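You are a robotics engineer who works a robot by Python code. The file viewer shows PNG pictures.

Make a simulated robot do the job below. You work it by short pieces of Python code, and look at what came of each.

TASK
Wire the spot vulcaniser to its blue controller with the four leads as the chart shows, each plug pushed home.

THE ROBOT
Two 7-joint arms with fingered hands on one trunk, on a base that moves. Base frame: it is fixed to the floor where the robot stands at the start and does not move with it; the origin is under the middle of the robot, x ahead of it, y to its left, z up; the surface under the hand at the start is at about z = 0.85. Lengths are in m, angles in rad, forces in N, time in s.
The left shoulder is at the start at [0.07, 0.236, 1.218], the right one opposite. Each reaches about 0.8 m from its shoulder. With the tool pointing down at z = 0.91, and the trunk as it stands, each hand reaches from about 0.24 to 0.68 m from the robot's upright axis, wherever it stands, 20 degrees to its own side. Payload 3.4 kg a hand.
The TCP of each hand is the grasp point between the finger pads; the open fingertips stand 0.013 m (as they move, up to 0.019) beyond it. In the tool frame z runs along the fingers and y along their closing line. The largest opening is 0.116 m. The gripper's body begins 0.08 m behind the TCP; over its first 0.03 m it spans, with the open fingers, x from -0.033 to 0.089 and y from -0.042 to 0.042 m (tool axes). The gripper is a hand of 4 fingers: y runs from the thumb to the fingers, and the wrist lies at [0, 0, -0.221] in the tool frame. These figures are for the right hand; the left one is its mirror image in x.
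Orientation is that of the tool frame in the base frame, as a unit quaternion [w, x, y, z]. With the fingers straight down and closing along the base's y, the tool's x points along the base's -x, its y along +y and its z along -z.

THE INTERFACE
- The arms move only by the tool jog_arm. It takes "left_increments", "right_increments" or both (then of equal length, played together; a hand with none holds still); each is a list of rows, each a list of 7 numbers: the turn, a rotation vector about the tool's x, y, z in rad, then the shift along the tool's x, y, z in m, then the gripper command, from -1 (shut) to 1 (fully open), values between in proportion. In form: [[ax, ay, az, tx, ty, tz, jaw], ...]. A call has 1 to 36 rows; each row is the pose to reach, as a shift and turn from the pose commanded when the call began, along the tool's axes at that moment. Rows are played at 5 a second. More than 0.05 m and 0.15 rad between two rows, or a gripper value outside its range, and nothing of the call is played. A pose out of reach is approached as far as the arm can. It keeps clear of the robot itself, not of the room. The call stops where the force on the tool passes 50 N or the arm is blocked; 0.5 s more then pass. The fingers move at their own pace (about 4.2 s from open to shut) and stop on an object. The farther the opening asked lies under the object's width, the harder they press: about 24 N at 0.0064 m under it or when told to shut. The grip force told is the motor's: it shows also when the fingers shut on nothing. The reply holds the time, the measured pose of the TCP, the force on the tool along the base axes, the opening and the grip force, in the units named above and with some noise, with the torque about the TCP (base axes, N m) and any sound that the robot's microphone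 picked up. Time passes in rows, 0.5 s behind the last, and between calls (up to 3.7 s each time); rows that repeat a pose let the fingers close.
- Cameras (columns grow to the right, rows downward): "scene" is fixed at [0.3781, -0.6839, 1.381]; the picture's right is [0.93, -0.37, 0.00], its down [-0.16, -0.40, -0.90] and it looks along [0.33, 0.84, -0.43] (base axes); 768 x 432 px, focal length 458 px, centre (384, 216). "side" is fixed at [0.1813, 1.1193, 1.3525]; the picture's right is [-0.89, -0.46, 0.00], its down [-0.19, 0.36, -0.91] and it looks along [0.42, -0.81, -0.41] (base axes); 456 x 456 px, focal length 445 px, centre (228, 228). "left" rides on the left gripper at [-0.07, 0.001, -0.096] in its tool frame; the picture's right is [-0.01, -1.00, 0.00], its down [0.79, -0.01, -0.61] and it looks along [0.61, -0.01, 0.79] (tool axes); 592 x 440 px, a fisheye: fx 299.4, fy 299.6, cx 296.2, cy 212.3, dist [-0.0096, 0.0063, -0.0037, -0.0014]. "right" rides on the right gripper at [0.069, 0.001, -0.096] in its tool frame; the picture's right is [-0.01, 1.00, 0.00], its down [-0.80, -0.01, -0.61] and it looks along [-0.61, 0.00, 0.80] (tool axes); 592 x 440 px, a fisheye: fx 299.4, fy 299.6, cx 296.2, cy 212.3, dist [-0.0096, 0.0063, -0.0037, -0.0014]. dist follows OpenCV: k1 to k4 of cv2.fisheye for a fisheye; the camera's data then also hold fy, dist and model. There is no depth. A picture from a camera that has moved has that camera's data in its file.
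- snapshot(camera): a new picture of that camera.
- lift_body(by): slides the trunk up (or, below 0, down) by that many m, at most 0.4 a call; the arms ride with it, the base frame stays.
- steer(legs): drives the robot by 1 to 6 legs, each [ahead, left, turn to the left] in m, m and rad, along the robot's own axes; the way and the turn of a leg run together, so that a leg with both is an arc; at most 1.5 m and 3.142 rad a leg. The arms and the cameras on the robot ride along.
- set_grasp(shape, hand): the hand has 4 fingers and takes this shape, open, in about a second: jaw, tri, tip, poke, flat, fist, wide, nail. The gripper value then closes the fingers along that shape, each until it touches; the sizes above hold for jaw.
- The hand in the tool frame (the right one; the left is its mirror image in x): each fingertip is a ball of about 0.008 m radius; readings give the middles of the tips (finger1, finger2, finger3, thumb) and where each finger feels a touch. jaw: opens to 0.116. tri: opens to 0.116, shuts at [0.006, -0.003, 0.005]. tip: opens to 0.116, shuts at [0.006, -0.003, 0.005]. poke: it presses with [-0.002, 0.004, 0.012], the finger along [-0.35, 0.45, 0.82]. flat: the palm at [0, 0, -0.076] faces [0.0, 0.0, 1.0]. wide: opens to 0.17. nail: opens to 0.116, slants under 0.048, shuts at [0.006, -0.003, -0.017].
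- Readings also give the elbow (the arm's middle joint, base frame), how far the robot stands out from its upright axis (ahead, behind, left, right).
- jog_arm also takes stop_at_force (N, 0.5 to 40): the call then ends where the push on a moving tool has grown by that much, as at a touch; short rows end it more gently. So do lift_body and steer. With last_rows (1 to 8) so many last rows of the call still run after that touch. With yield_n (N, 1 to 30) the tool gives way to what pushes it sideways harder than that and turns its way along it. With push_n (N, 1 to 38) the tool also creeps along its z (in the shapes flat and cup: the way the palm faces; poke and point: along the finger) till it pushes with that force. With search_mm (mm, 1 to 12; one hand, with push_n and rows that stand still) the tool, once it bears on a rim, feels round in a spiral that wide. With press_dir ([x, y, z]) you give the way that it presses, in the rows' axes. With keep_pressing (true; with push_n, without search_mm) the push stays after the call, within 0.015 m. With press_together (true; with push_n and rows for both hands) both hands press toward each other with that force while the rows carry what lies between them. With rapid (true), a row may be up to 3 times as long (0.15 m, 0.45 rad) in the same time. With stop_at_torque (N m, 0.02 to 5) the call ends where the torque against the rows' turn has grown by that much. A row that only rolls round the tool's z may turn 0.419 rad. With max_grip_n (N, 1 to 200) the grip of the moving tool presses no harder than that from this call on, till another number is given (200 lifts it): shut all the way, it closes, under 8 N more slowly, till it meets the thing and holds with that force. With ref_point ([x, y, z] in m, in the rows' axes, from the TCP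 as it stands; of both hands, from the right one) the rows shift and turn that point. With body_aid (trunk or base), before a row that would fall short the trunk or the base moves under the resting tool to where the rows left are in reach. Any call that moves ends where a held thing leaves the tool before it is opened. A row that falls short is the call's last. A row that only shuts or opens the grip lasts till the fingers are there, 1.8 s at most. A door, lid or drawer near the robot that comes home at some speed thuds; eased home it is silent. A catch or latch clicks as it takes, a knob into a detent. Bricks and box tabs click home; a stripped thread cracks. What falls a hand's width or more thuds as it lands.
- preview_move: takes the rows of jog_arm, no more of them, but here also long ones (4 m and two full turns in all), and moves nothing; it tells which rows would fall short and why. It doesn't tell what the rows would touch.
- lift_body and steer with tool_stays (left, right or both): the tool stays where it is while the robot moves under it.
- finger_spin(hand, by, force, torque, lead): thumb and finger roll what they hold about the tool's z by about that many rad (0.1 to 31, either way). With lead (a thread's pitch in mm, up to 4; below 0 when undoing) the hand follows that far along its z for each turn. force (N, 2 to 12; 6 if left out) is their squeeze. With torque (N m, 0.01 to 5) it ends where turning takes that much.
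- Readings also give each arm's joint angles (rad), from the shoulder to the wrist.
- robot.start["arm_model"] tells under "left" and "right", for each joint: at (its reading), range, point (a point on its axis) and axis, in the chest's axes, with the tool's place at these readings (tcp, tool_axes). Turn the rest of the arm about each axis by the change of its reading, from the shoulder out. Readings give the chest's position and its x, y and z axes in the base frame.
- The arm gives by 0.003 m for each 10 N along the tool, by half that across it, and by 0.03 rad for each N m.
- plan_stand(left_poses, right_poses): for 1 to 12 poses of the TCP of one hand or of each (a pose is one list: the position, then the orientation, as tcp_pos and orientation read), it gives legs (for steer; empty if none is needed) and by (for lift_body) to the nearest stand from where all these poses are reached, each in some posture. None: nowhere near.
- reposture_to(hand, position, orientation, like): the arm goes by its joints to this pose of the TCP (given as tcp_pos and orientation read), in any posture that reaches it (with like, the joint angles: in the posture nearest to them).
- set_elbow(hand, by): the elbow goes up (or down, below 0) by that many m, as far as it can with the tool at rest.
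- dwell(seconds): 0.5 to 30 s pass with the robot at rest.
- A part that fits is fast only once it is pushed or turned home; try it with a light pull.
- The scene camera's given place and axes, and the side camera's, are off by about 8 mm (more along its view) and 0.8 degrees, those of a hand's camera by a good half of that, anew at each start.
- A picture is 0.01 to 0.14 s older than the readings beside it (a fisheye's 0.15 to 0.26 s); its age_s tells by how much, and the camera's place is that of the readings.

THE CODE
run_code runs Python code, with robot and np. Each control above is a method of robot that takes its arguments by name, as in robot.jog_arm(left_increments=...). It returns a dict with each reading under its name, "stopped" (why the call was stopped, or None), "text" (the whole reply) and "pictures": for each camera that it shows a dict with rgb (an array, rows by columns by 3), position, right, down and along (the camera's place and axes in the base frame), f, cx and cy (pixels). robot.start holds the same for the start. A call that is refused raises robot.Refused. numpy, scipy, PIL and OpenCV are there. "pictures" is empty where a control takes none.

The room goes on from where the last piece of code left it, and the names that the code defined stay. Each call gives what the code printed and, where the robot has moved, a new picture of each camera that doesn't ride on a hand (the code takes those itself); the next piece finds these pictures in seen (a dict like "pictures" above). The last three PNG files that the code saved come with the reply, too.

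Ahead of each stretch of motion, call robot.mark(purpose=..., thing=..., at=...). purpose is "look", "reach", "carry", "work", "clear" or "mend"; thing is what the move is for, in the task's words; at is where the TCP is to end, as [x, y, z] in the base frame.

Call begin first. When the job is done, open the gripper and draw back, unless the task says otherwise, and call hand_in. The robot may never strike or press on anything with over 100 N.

Request:
begin()

```text
The code runs in /workdir/runs/start0.
clock: 0.0
left_tcp_pos: [0.3542, 0.2547, 1.2741]
left_orientation: [0.001, 0.0, 1.0, -0.001]
left_force: [0.0, 0.9, 0.4]
left_torque: [-0.02, 0.01, -0.01]
left_finger_gap: 0.116
left_finger_force: 0.0
left_shape: jaw
left_fingertips: [[-0.018, 0.066, 0.0046], [0.0188, 0.0656, 0.0051], [0.019, -0.067, 0.0048], [-0.0182, -0.0663, 0.0051]]
left_joint angles: [-0.086, 2.33, 0.681, 1.841, -0.679, 1.761, -0.899]
left_elbow: [0.1081, 0.4211, 1.4174]
right_tcp_pos: [0.5498, -0.0685, 1.2792]
right_orientation: [0.0, 0.001, 1.0, -0.001]
right_force: [0.6, 0.3, -0.1]
right_torque: [-0.01, 0.0, 0.02]
right_finger_gap: 0.1161
right_finger_force: 0.1
right_shape: jaw
right_fingertips: [[0.019, 0.066, 0.0049], [-0.019, 0.0662, 0.0053], [-0.0192, -0.0661, 0.0045], [0.0191, -0.0661, 0.0056]]
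right_joint angles: [2.155, -0.126, -1.834, 0.326, -1.058, 2.011, 2.061]
right_elbow: [0.2993, -0.1741, 1.361]
trunk travel left (down, up): [-0.725, 0.215]
robot x, y, heading: [0.0025, -0.003, 0.001]
stands out: [0.599, 0.263, 0.501, 0.294]
chest position: [0.0031, 0.0012, 1.2183]
chest axes: [[1.0, 0.0, -0.0025], [0.0, 1.0, -0.001], [0.0025, 0.001, 1.0]]
at 0 s; pictures: scene, side
```

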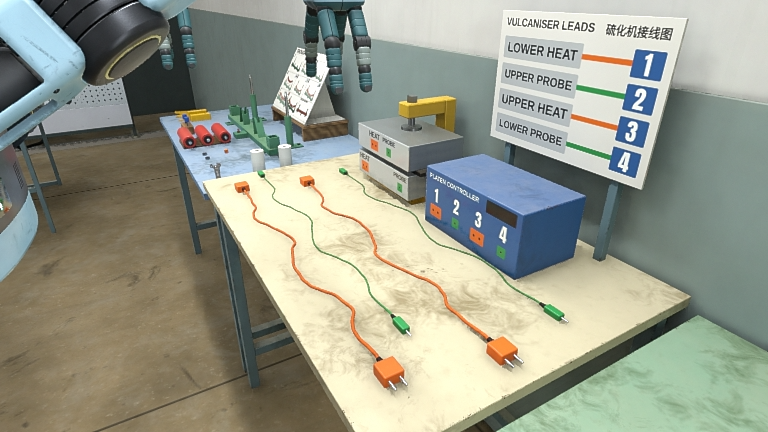

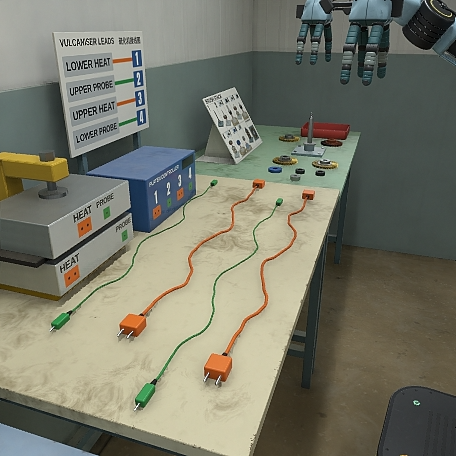

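```python
import numpy as np, cv2, json
from PIL import Image
print(robot.start.keys())
print(robot.start['arm_model'])
P={}
for c in ['scene','side','left','right']:
    r=robot.snapshot(camera=c)
    P[c]=r['pictures'][c]
    print(c,{k:v for k,v in P[c].items() if k!='rgb'})
def save(p,name,s=2,box=None):
    im=Image.fromarray(np.asarray(p['rgb']).astype(np.uint8))
    if box: im=im.crop(box)
    im=im.resize((int(im.width*s),int(im.height*s)),Image.LANCZOS); im.save(name)
save(P['scene'],'scene.png',2);save(P['left'],'left.png',2);save(P['right'],'right.png',2)
```

```text
dict_keys(['stopped', 'text', 'clock', 'left_tcp_pos', 'left_orientation', 'left_force', 'left_torque', 'left_finger_gap', 'left_finger_force', 'left_shape', 'left_fingertips', 'left_joint angles', 'left_elbow', 'right_tcp_pos', 'right_orientation', 'right_force', 'right_torque', 'right_finger_gap', 'right_finger_force', 'right_shape', 'right_fingertips', 'right_joint angles', 'right_elbow', 'trunk travel left (down, up)', 'robot x, y, heading', 'stands out', 'chest position', 'chest axes', 'pictures', 'arm_model'])
{'left': {'at': [-0.08517, 2.32984, 0.68033, 1.8422, -0.67893, 1.76104, -0.89815], 'range': [[-1.15192, 2.96706], [-0.40143, 2.56563], [-2.56563, 2.56563], [0.03491, 2.51327], [-2.86234, 2.86234], [-2.00713, 2.00713], [-3.00197, 3.00197]], 'point': [[0.0669, 0.1679, 0.0004], [0.0669, 0.2348, 0.0005], [0.0716, 0.2943, 0.0568], [0.1058, 0.4206, 0.1995], [0.1881, 0.3779, 0.2401], [0.3465, 0.2517, 0.2797], [0.3468, 0.2517, 0.2247]], 'axis': [[0.0, -1.0, -0.001], [0.9966, 0.0001, -0.0826], [-0.0569, -0.7247, -0.6867], [0.5803, 0.5357, -0.6134], [-0.7675, 0.6117, -0.1917], [0.6227, 0.7824, 0.0036], [-0.0043, -0.0011, 1.0]], 'slides': [False, False, False, False, False, False, False], 'tcp':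 [0.3475, 0.2519, 0.0582], 'tool_axes': [[-1.0, -0.0005, -0.0043], [-0.0005, 1.0, 0.0011], [0.0043, 0.0011, -1.0]]}, 'right': {'at': [2.15461, -0.12531, -1.83434, 0.32655, -1.05784, 2.01027, 2.06054], 'range': [[-1.15192, 2.96706], [-0.40143, 2.56563], [-2.56563, 2.56563], [0.03491, 2.51327], [-2.86234, 2.86234], [-2.00713, 2.00713], [-3.00197, 3.00197]], 'point': [[0.0669, -0.1704, 0.0001], [0.0669, -0.2373, 0.0], [0.1347, -0.2271, 0.0451], [0.2942, -0.1758, 0.1421], [0.378, -0.1594, 0.1965], [0.5424, -0.0716, 0.2852], [0.5427, -0.0716, 0.2302]], 'axis': [[0.0, -1.0, -0.001], [0.5534, 0.0009, -0.8329], [0.8264, 0.1244, 0.5492], [-0.5614, 0.2577, 0.7864], [0.7967, 0.4253, 0.4294], [-0.4705, 0.8824, -0.001], [0.0044, 0.0012, -1.0]], 'slides': [False, False, False, False, False, False, False], 'tcp': [0.5434, -0.0714, 0.0637], 'tool_axes': [[-1.0, -0.0001, -0.0044], [-0.0001, 1.0, 0.0012], [0.0044, 0.0012, -1.0]]}}
scene {'position': array([ 0.3781, -0.6839,  1.381 ]), 'right': array([ 0.9285, -0.3713,  0.    ]), 'down': array([-0.1609, -0.4024, -0.9012]), 'along': array([ 0.3346,  0.8368, -0.4334]), 'f': 458.3, 'cx': 384.0, 'cy': 216.0, 'age_s': 0.021}
side {'position': array([0.1813, 1.1193, 1.3525]), 'right': array([-0.8888, -0.4582,  0.    ]), 'down': array([-0.1881,  0.3648, -0.9119]), 'along': array([ 0.4179, -0.8105, -0.4104]), 'f': 445.1, 'cx': 228.0, 'cy': 228.0, 'age_s': 0.038}
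left {'position': array([0.4243, 0.2549, 1.369 ]), 'right': array([ 0.0095, -1.    ,  0.001 ]), 'down': array([-0.7942, -0.007 ,  0.6076]), 'along': array([-0.6076, -0.0065, -0.7943]), 'f': 299.4, 'cx': 296.2, 'cy': 212.3, 'fy': 299.6, 'dist': array([-0.0096,  0.0063, -0.0037, -0.0014]), 'model': 'fisheye', 'age_s': 0.201}
right {'position': array([ 0.481 , -0.0678,  1.3743]), 'right': array([ 0.0082,  1.    , -0.001 ]), 'down': array([ 0.7944, -0.0059,  0.6074]), 'along': array([ 0.6073, -0.0057, -0.7945]), 'f': 299.4, 'cx': 296.2, 'cy': 212.3, 'fy': 299.6, 'dist': array([-0.0096,  0.0063, -0.0037, -0.0014]), 'model': 'fisheye', 'age_s': 0.194}
at 0 s; pictures: scene.png, left.png, right.png
```

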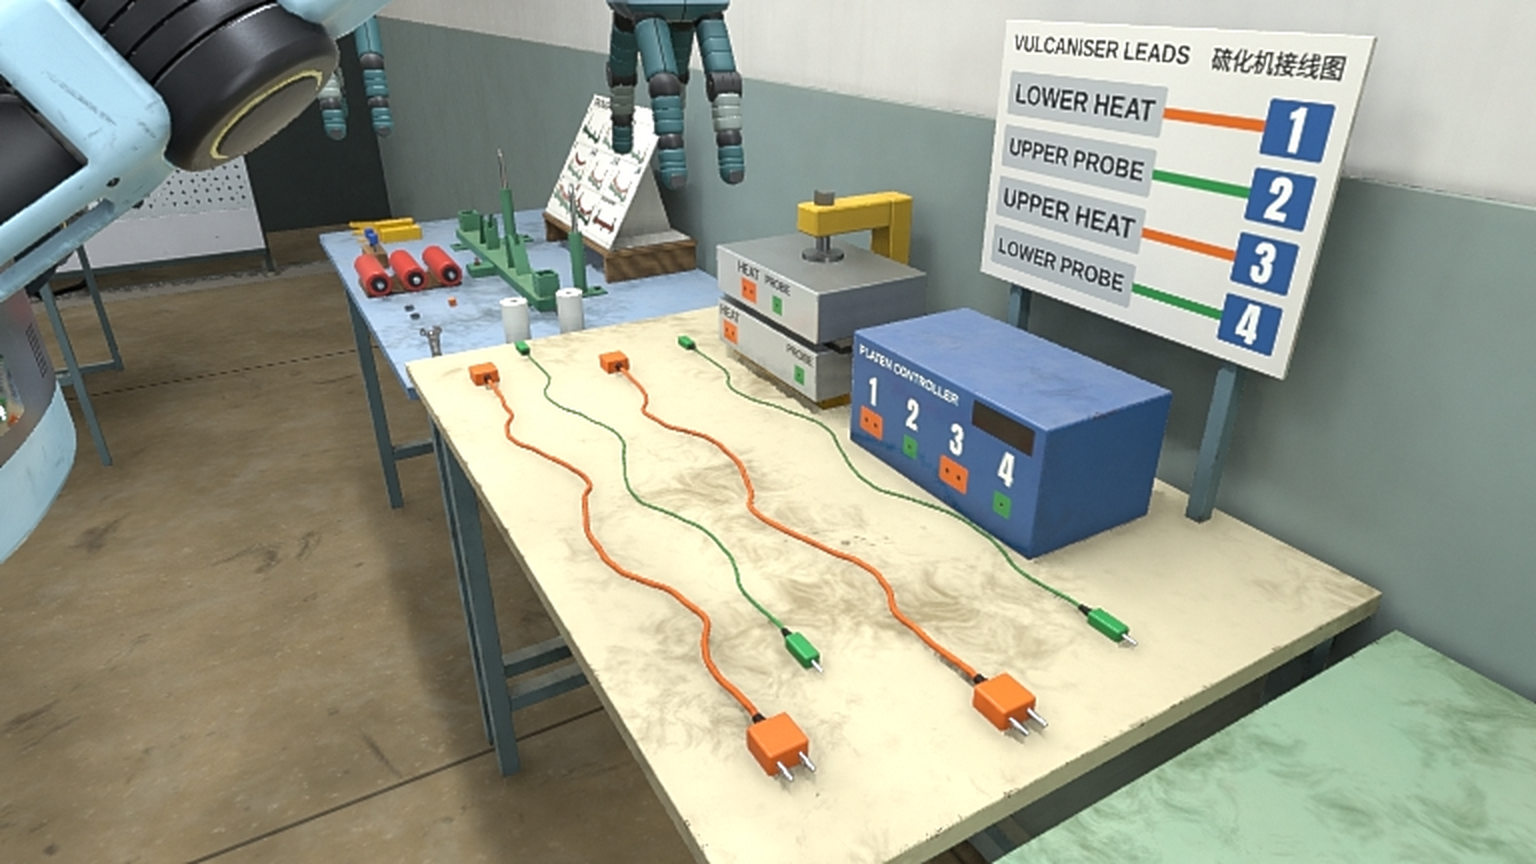

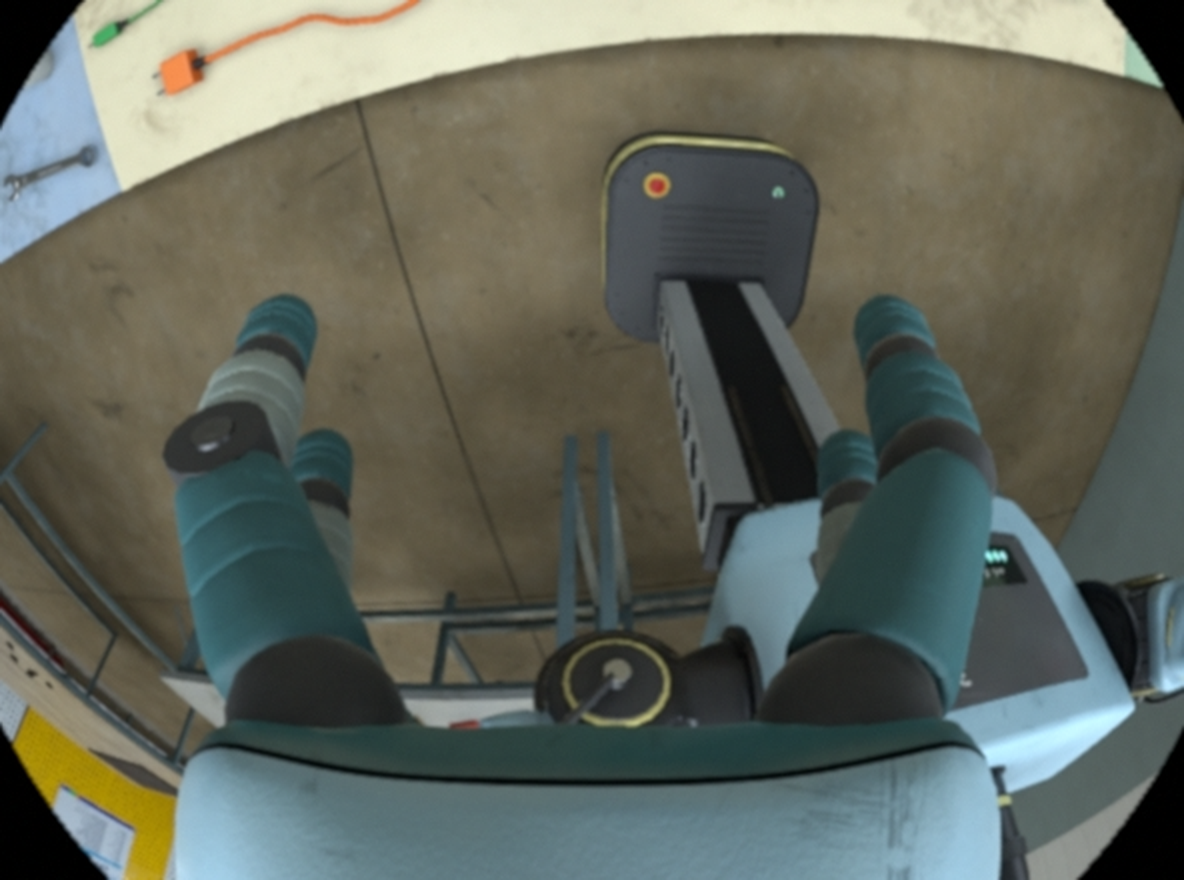

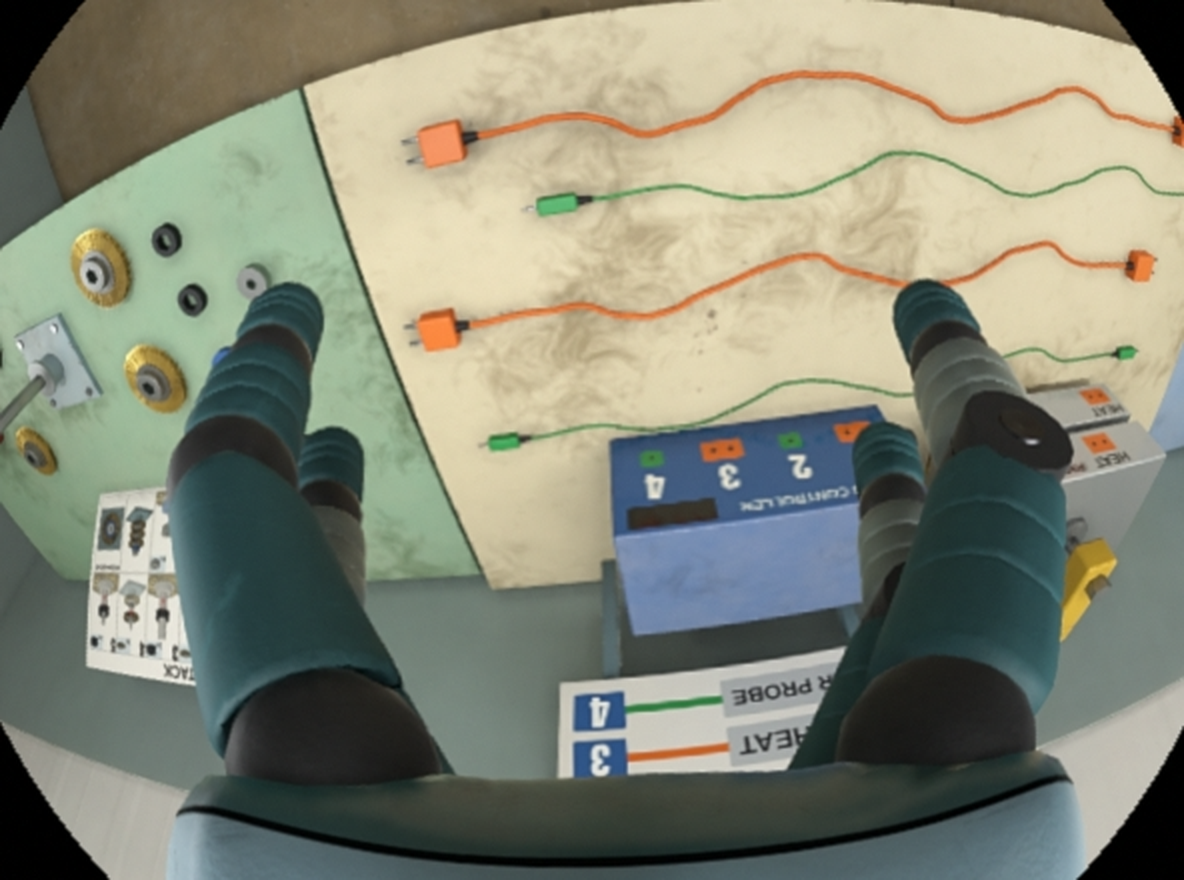

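```python
def avg(c,n=8):
    ps=[robot.snapshot(camera=c)['pictures'][c] for _ in range(n)]
    p=dict(ps[-1]); p['rgb']=np.mean([np.asarray(q['rgb'],float) for q in ps],0)
    return p
for c in ['scene','side','right','left']: P[c]=avg(c)
P0=dict(P)
save(P['scene'],'a.png',6,(340,100,600,290))
save(P['side'],'b.png',6,(0,140,230,310))
save(P['side'],'c.png',3)
print(robot.snapshot(camera='side')['text'])
```

```text
taken
at 0 s; pictures: a.png, b.png, c.png
```

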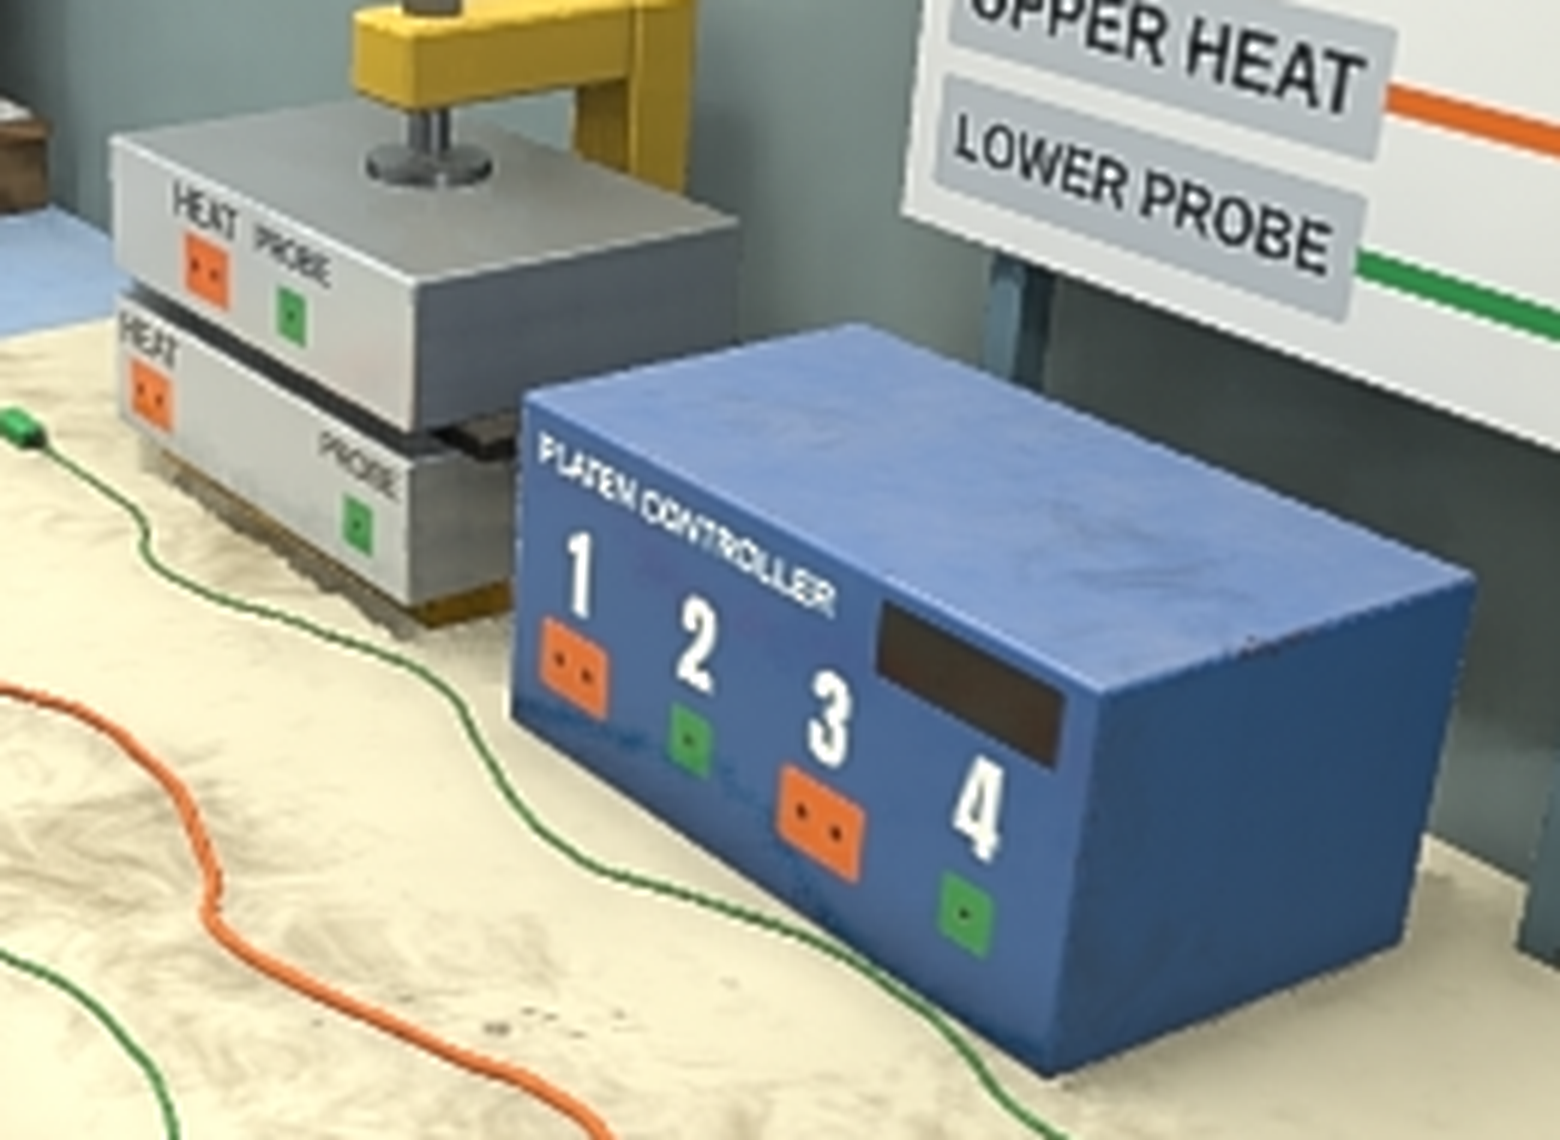

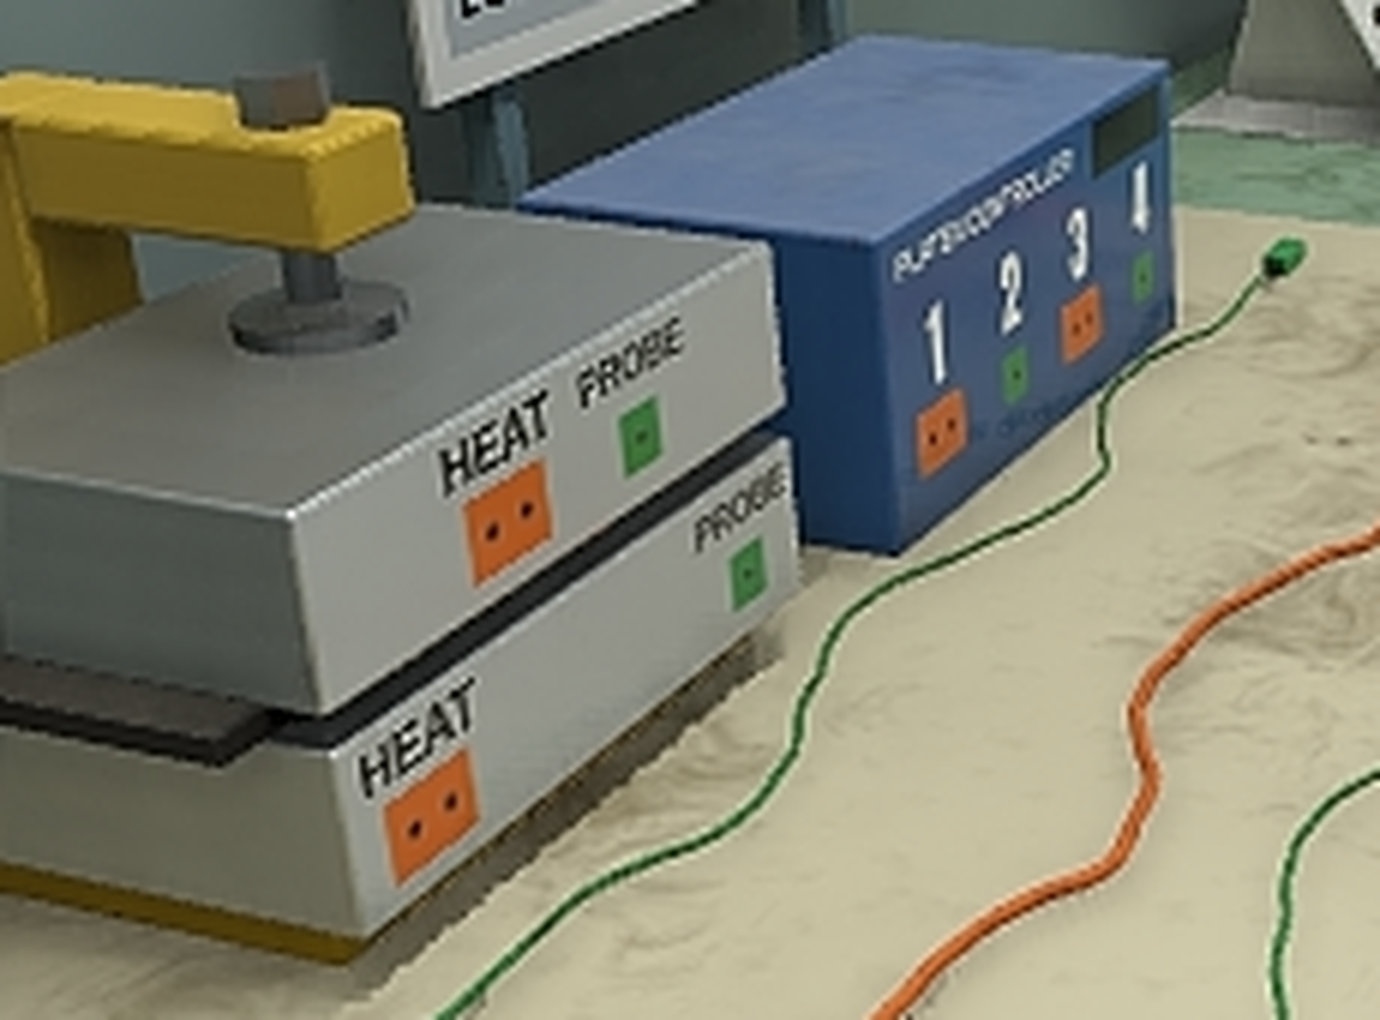

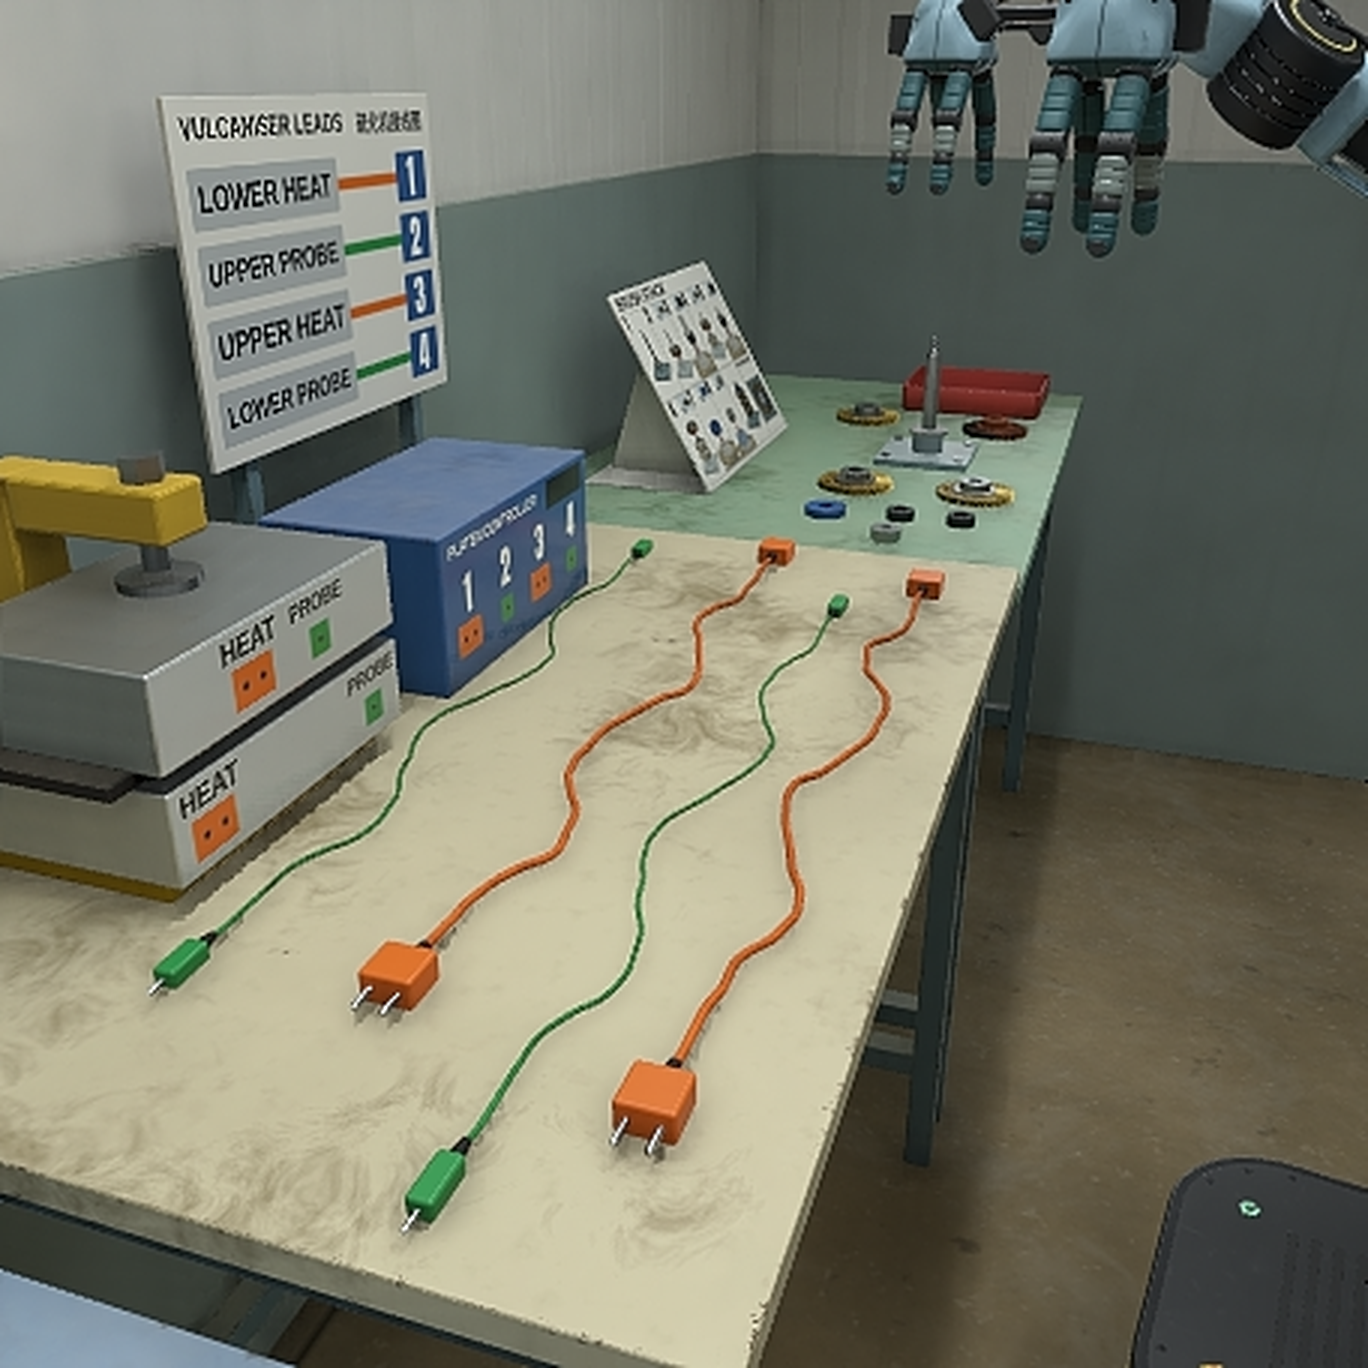

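```python
def ray(p,u,v):
    if p.get('model')=='fisheye':
        pt=cv2.fisheye.undistortPoints(np.array([[[u-0.5,v-0.5]]],float),np.array([[p['f'],0,p['cx']],[0,p['fy'],p['cy']],[0,0,1.]]),np.array(p['dist'],float))[0,0]
        x,y=pt
    else:
        x=(u-p['cx'])/p['f'];y=(v-p['cy'])/p['f']
    d=x*np.array(p['right'])+y*np.array(p['down'])+np.array(p['along'])
    return np.array(p['position'],float),d/np.linalg.norm(d)
def proj(p,X):
    X=np.atleast_2d(X)-np.array(p['position'])
    c=np.stack([X@p['right'],X@p['down'],X@p['along']],1)
    if p.get('model')=='fisheye':
        r=np.hypot(c[:,0],c[:,1]);th=np.arctan2(r,c[:,2]);k=p['dist']
        td=th*(1+k[0]*th**2+k[1]*th**4+k[2]*th**6+k[3]*th**8)
        return np.stack([p['cx']+0.5+p['f']*td*c[:,0]/r,p['cy']+0.5+p['fy']*td*c[:,1]/r],1)
    return np.stack([p['cx']+p['f']*c[:,0]/c[:,2],p['cy']+p['f']*c[:,1]/c[:,2]],1)
def onz(p,u,v,z):
    o,d=ray(p,u,v);return o+d*(z-o[2])/d[2]
def tri(obs):
    A=np.zeros((3,3));b=np.zeros(3);R=[]
    for p,u,v in obs:
        o,d=ray(p,u,v);M=np.eye(3)-np.outer(d,d);A+=M;b+=M@o;R.append((o,M))
    X=np.linalg.solve(A,b);return X,[round(float(np.linalg.norm(M@(X-o))),4) for o,M in R]
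def tiles(items,name,s=10,half=24,cols=4):
    ims=[]
    for p,u,v in items:
        im=Image.fromarray(np.clip(np.asarray(p['rgb']),0,255).astype(np.uint8)).crop((u-half,v-half,u+half,v+half)).resize((2*half*s,2*half*s),Image.BICUBIC);ims.append(im)
    w=2*half*s;rows=(len(ims)+cols-1)//cols
    out=Image.new('RGB',(w*cols,w*rows))
    for i,im in enumerate(ims): out.paste(im,((i%cols)*w,(i//cols)*w))
    out.save(name)
np.set_printoptions(precision=4,suppress=True,linewidth=150)
S=P['scene'];D=P['side'];R_=P['right']
tiles([(S,390,374),(S,402,326),(S,503,352),(S,555,313),(S,242,188),(S,261,174),(S,307,181),(S,343,171)],'a.png',s=8)
tiles([(D,308,195),(D,279,202),(D,259,184),(D,214,183),(D,218,368),(D,145,395),(D,132,326),(D,60,321)],'b.png',s=8)
save(R_,'c.png',4,(190,30,592,330))
for nm,u,v,z in [('A_R',389,370,.875),('B_R',401,323,.865),('C_R',502,348,.875),('D_R',553,311,.865)]: print(nm,onz(S,u,v,z))
for nm,u,v,z in [('A_L',218,363,.875),('B_L',145,393,.865),('C_L',133,321,.875),('D_L',60,319,.865)]: print(nm,onz(D,u,v,z))
```

```text
A_R [ 0.5779 -0.2045  0.875 ]
B_R [ 0.6438 -0.0996  0.865 ]
C_R [ 0.7631 -0.2273  0.875 ]
D_R [ 0.9136 -0.171   0.865 ]
A_L [0.446 0.64  0.875]
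B_L [0.516  0.7351 0.865 ]
C_L [0.6329 0.6136 0.875 ]
D_L [0.7652 0.6595 0.865 ]
at 0 s; pictures: a.png, b.png, c.png
```

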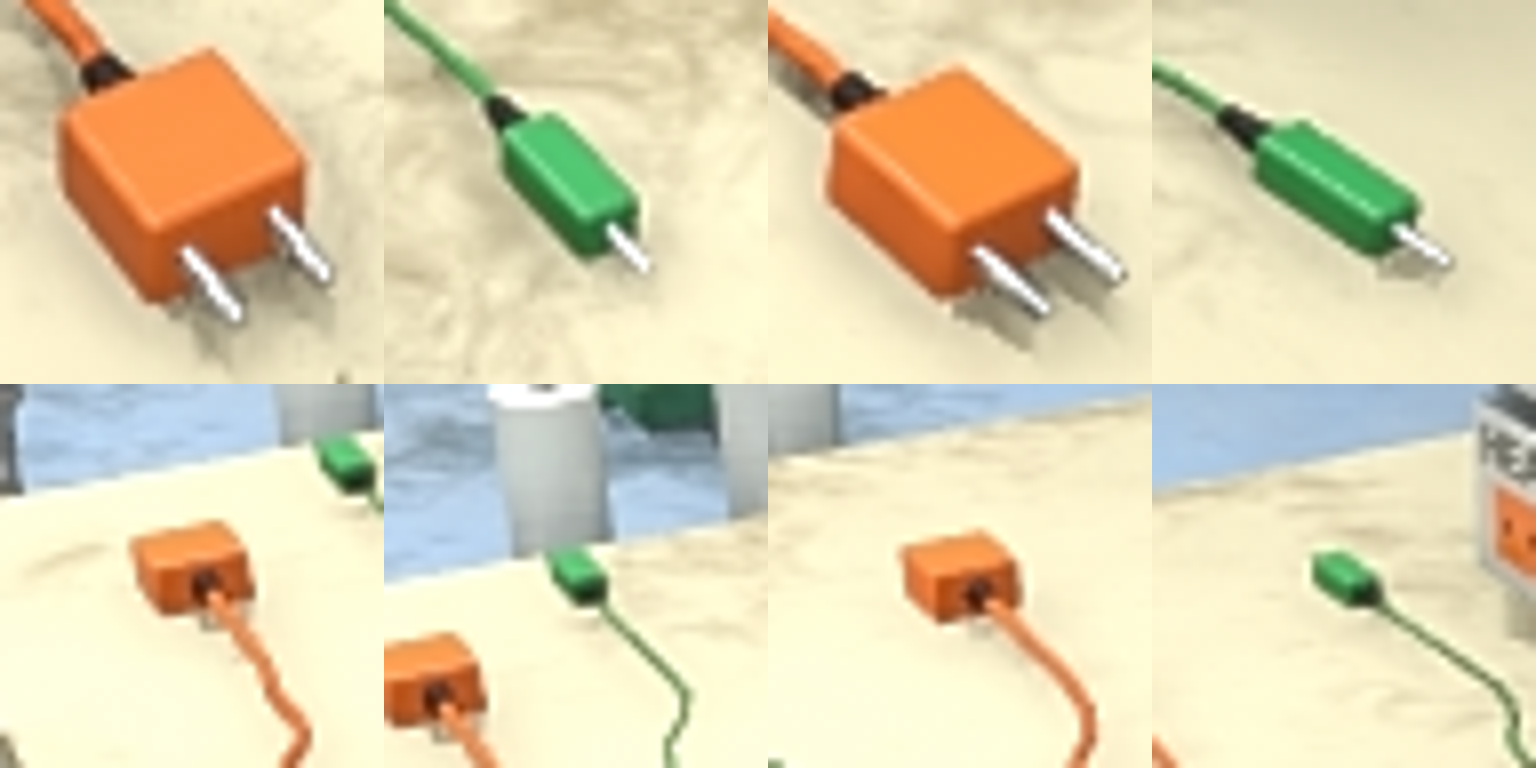

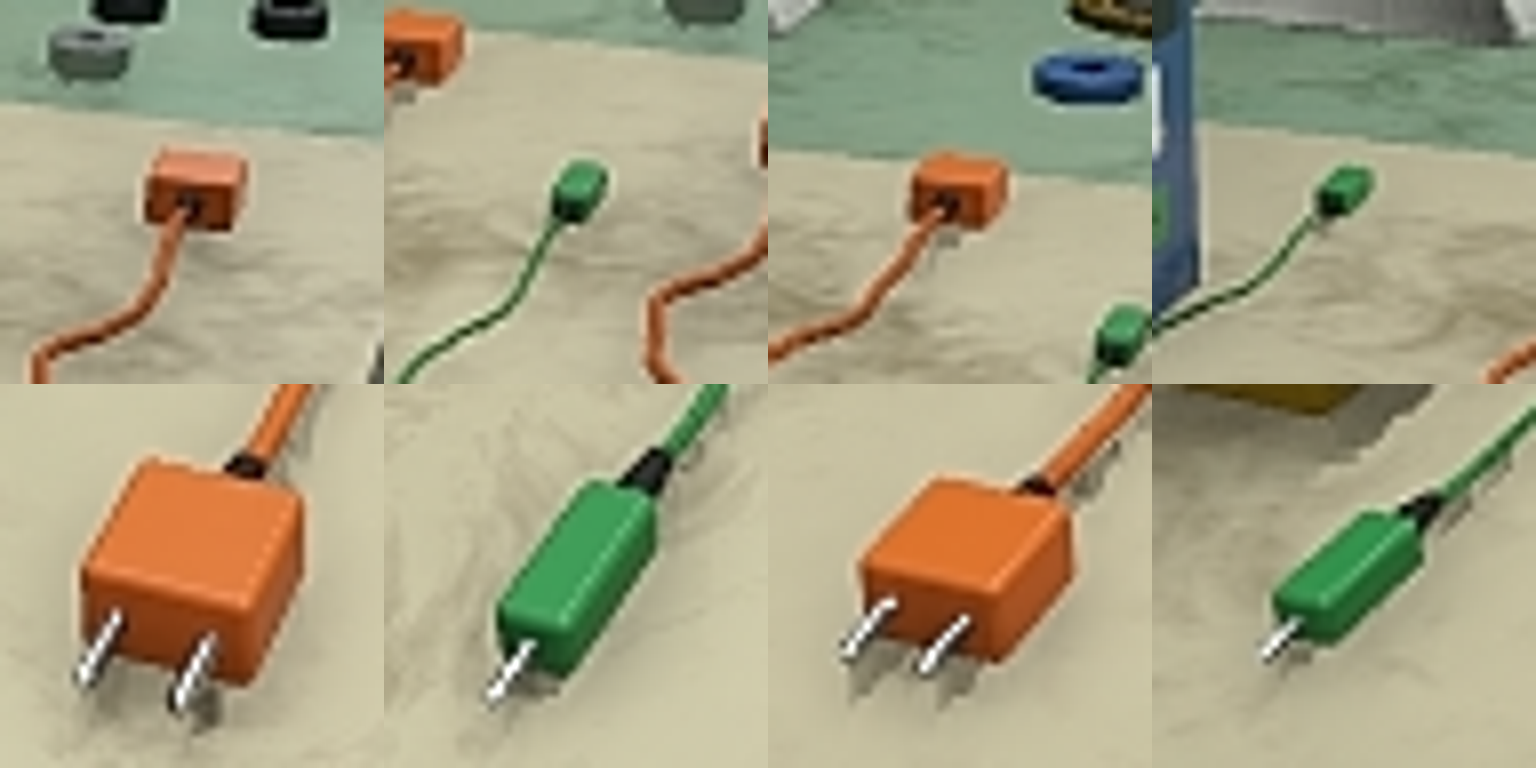

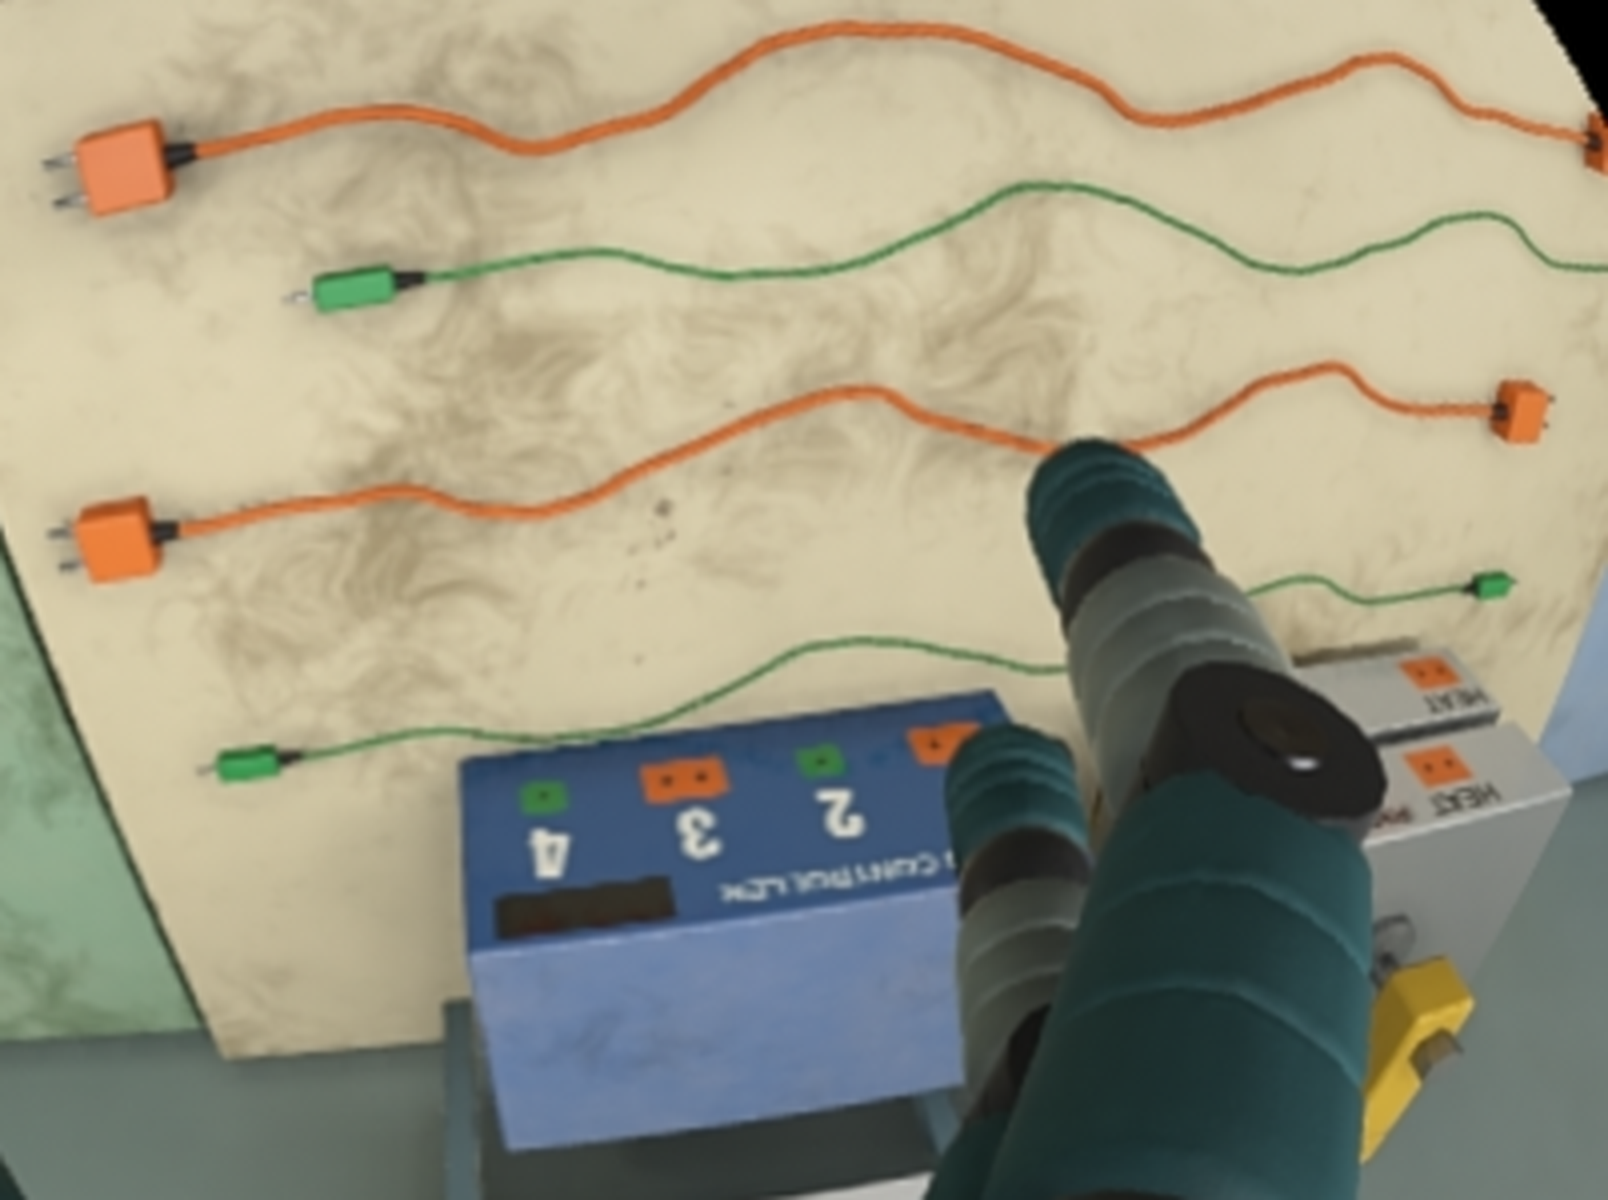

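```python
from scipy.spatial.transform import Rotation as Rot
from scipy.optimize import least_squares
sc=lambda x,y:(340+x/6,100+y/6); sd=lambda x,y:(x/6,140+y/6); rc=lambda x,y:(190+x/4,30+y/4)
def tl(u,v,x,y): return (u-24+(x%384)/8,v-24+(y%384)/8)
OB={
'UHl':{'scene':sc(194,266),'side':sd(492,531),'right':rc(1449,765)},
'UHr':{'scene':sc(215,275),'side':sd(527,510),'right':rc(1428,768)},
'UP':{'scene':sc(291,316),'side':sd(641,437)},
'LHl':{'scene':sc(141,391),'side':sd(415,829),'right':rc(1440,671)},
'LHr':{'scene':sc(160,400),'side':sd(451,802),'right':rc(1420,673)},
'LP':{'scene':sc(357,525),'side':sd(747,574)},
'C1l':{'scene':sc(560,659),'side':sd(933,438)},
'C1r':{'scene':sc(586,676),'side':sd(952,425),'right':rc(935,745)},
'C2':{'scene':sc(689,739),'side':sd(1015,374),'right':rc(821,761)},
'C3l':{'scene':sc(802,810),'side':sd(1075,327),'right':rc(701,777)},
'C3r':{'scene':sc(836,832),'side':sd(1089,318),'right':rc(668,781)},
'C4':{'scene':sc(965,913),'side':sd(1143,277),'right':rc(544,796)},
'cFTL':{'scene':sc(524,398),'side':sd(876,243)},
'cFTR':{'scene':sc(1103,695),'side':sd(1168,64),'right':rc(472,953)},
'cFBL':{'scene':sc(512,718),'side':sd(900,553),'right':rc(992,690)},
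'cFBR':{'scene':sc(1048,1078),'side':sd(1176,325),'right':rc(461,762)},
'cBTL':{'scene':sc(858,322),'side':sd(520,203)},
'cBTR':{'scene':sc(1474,575),'side':sd(865,35),'right':rc(509,1151)},
'vFTL':{'scene':sc(113,139),'side':sd(291,516),'right':rc(1570,790)},
'vFTR':{'scene':sc(416,286),'side':sd(768,243)},
'AR':{'scene':tl(390,374,184,140),'side':tl(308,195,197,168),'right':rc(121,168)},
'BR':{'scene':tl(402,326,570,166),'side':tl(279,202,580,177),'right':rc(353,289)},
'CR':{'scene':tl(503,352,955,147),'side':tl(259,184,960,170),'right':rc(114,545)},
'DR':{'scene':tl(555,313,1340,172),'side':tl(214,183,1345,180),'right':rc(247,766)},
'AL':{'scene':tl(242,188,188,545),'side':tl(218,368,193,535),'left':(89,36)},
'BL':{'scene':tl(261,174,577,563),'side':tl(145,395,576,553),'left':(52.5,17.5)},
'CL':{'scene':tl(307,181,959,556),'side':tl(132,326,966,535),'right':rc(1527,414)},
'DL':{'scene':tl(343,171,1344,567),'side':tl(60,321,1348,557),'right':rc(1495,586)},
}
for k,o in OB.items(): print(k,*tri([(P0[c],*uv) for c,uv in o.items()]))
def adj(p,x):
    q=dict(p);Rm=Rot.from_rotvec(x[3:6]).as_matrix()
    q['position']=np.array(p['position'])+x[:3]
    for k in ['right','down','along']: q[k]=Rm@np.array(p[k])
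    return q
cams=['scene','side','right','left'];keys=list(OB)
X0=np.array([tri([(P0[c],*uv) for c,uv in OB[k].items()])[0] for k in keys])
def res(x):
    r=[];C={c:adj(P0[c],x[6*i:6*i+6]) for i,c in enumerate(cams)};X=dict(zip(keys,x[24:].reshape(-1,3)))
    for i,c in enumerate(cams):
        s=1 if i<2 else .55
        r+=list(x[6*i:6*i+3]/(.006*s))+list(x[6*i+3:6*i+6]/(.009*s))
    for k in keys:
        for c,uv in OB[k].items(): r+=list((proj(C[c],X[k])[0]-uv)/(.4 if c!='left' else 1))
    for a,b in [('AR','CR'),('AR','AL'),('AR','CL'),('BR','DR'),('BR','BL'),('BR','DL'),('C1l','C4'),('C2','C4'),('LHl','LP'),('UHl','UP'),('cFTL','cBTR'),('cFTR','cBTL'),('cFBL','cFBR')]: r.append((X[a][2]-X[b][2])/.0007)
    return np.array(r)
sol=least_squares(res,np.r_[np.zeros(24),X0.ravel()],loss='soft_l1')
print(sol.cost,sol.x[:24].reshape(4,6))
CAL={c:sol.x[6*i:6*i+6] for i,c in enumerate(cams)}
X=dict(zip(keys,sol.x[24:].reshape(-1,3)))
for k in keys: print(k,X[k])
for a,b in [('cFTL','cFTR'),('C1l','C4'),('LHl','LP'),('vFTL','vFTR')]:
    d=X[a]-X[b];print(a,b,np.linalg.norm(d),np.degrees(np.arctan2(d[1],d[0]))-90)
save(P0['side'],'a.png',8,(280,0,456,100));save(P0['scene'],'b.png',8,(280,0,400,110));save(P0['scene'],'c.png',3,(0,0,400,432))
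```

```text
UHl [0.8193 0.5252 0.984 ] [0.0099, 0.0017, 0.0088]
UHr [0.822  0.506  0.9839] [0.0109, 0.0019, 0.0095]
UP [0.8364 0.4367 0.9864] [0.006, 0.006]
LHl [0.8104 0.5845 0.9017] [0.0108, 0.0017, 0.0098]
LHr [0.8134 0.5653 0.9016] [0.0119, 0.002, 0.0107]
LP [0.8451 0.3784 0.9043] [0.0058, 0.0058]
C1l [0.8678 0.2215 0.901 ] [0.0055, 0.0055]
C1r [0.8664 0.2046 0.8985] [0.0098, 0.0018, 0.0082]
C2 [0.8765 0.1389 0.8989] [0.0097, 0.0015, 0.0083]
C3l [0.8859 0.0725 0.8993] [0.0094, 0.0013, 0.0082]
C3r [0.8892 0.055  0.8981] [0.0096, 0.0016, 0.0081]
C4 [ 0.8986 -0.0112  0.8981] [0.0097, 0.0017, 0.0081]
cFTL [0.8641 0.2552 1.0033] [0.0054, 0.0054]
cFTR [ 0.9069 -0.0541  1.0003] [0.009, 0.0024, 0.0079]
cFBL [0.8604 0.2562 0.8567] [0.0102, 0.0015, 0.009]
cFBR [ 0.9071 -0.0549  0.8563] [0.0093, 0.0026, 0.007]
cBTL [1.0384 0.2816 1.0049] [0.0068, 0.0068]
cBTR [ 1.0819 -0.0283  1.0016] [0.0093, 0.0014, 0.0086]
vFTL [0.8087 0.6119 1.0256] [0.0108, 0.0014, 0.01]
vFTR [0.853  0.3363 1.0284] [0.0051, 0.0051]
AR [ 0.5723 -0.1986  0.8726] [0.0079, 0.0026, 0.0055]
BR [ 0.6344 -0.1029  0.8664] [0.0084, 0.0026, 0.006]
CR [ 0.7569 -0.2251  0.8729] [0.0086, 0.0021, 0.0067]
DR [ 0.9044 -0.1743  0.8644] [0.0095, 0.0016, 0.0082]
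AL [0.4491 0.6354 0.8755] [0.0086, 0.0039, 0.0064]
BL [0.5176 0.733  0.8686] [0.01, 0.0032, 0.008]
CL [0.6363 0.6087 0.8737] [0.0112, 0.0023, 0.0104]
DL [0.7649 0.6569 0.8665] [0.0123, 0.002, 0.0117]
14.412618324360993 [[-0.006   0.0047 -0.0012 -0.0089  0.0049  0.0003]
 [-0.0038  0.0004 -0.0029  0.      0.0017  0.0051]
 [ 0.0018 -0.0018  0.0007  0.0037 -0.0038 -0.0001]
 [ 0.0007  0.0004  0.0004  0.0006 -0.0007 -0.0013]]
UHl [0.8188 0.5286 0.9777]
UHr [0.8214 0.5094 0.9777]
UP [0.832  0.44   0.9776]
LHl [0.8097 0.5879 0.8952]
LHr [0.8128 0.5688 0.8949]
LP [0.8409 0.3813 0.8952]
C1l [0.8641 0.2251 0.8924]
C1r [0.8669 0.2073 0.8922]
C2 [0.8771 0.1414 0.8925]
C3l [0.8865 0.0748 0.8932]
C3r [0.89   0.0572 0.8921]
C4 [ 0.8994 -0.0093  0.8924]
cFTL [0.8601 0.2597 0.9954]
cFTR [ 0.9082 -0.0517  0.995 ]
cFBL [0.8607 0.259  0.85  ]
cFBR [ 0.9085 -0.0529  0.85  ]
cBTL [1.035  0.2865 0.9952]
cBTR [ 1.0834 -0.0255  0.9959]
vFTL [0.808  0.6154 1.0197]
vFTR [0.8489 0.3407 1.0198]
AR [ 0.5717 -0.1985  0.8674]
BR [ 0.6344 -0.1019  0.8599]
CR [ 0.7573 -0.224   0.8676]
DR [ 0.9054 -0.173   0.8593]
AL [0.4461 0.6373 0.8675]
BL [0.5154 0.7348 0.8601]
CL [0.6349 0.6119 0.8673]
DL [0.7641 0.6604 0.8598]
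cFTL cFTR 0.31506534631954025 8.772202164856367
C1l C4 0.23698116245829615 8.565815419509633
LHl LP 0.20896742336164664 8.586530059593684
vFTL vFTR 0.2776946478364173 8.458891094220476
at 0 s; pictures: a.png, b.png, c.png
```

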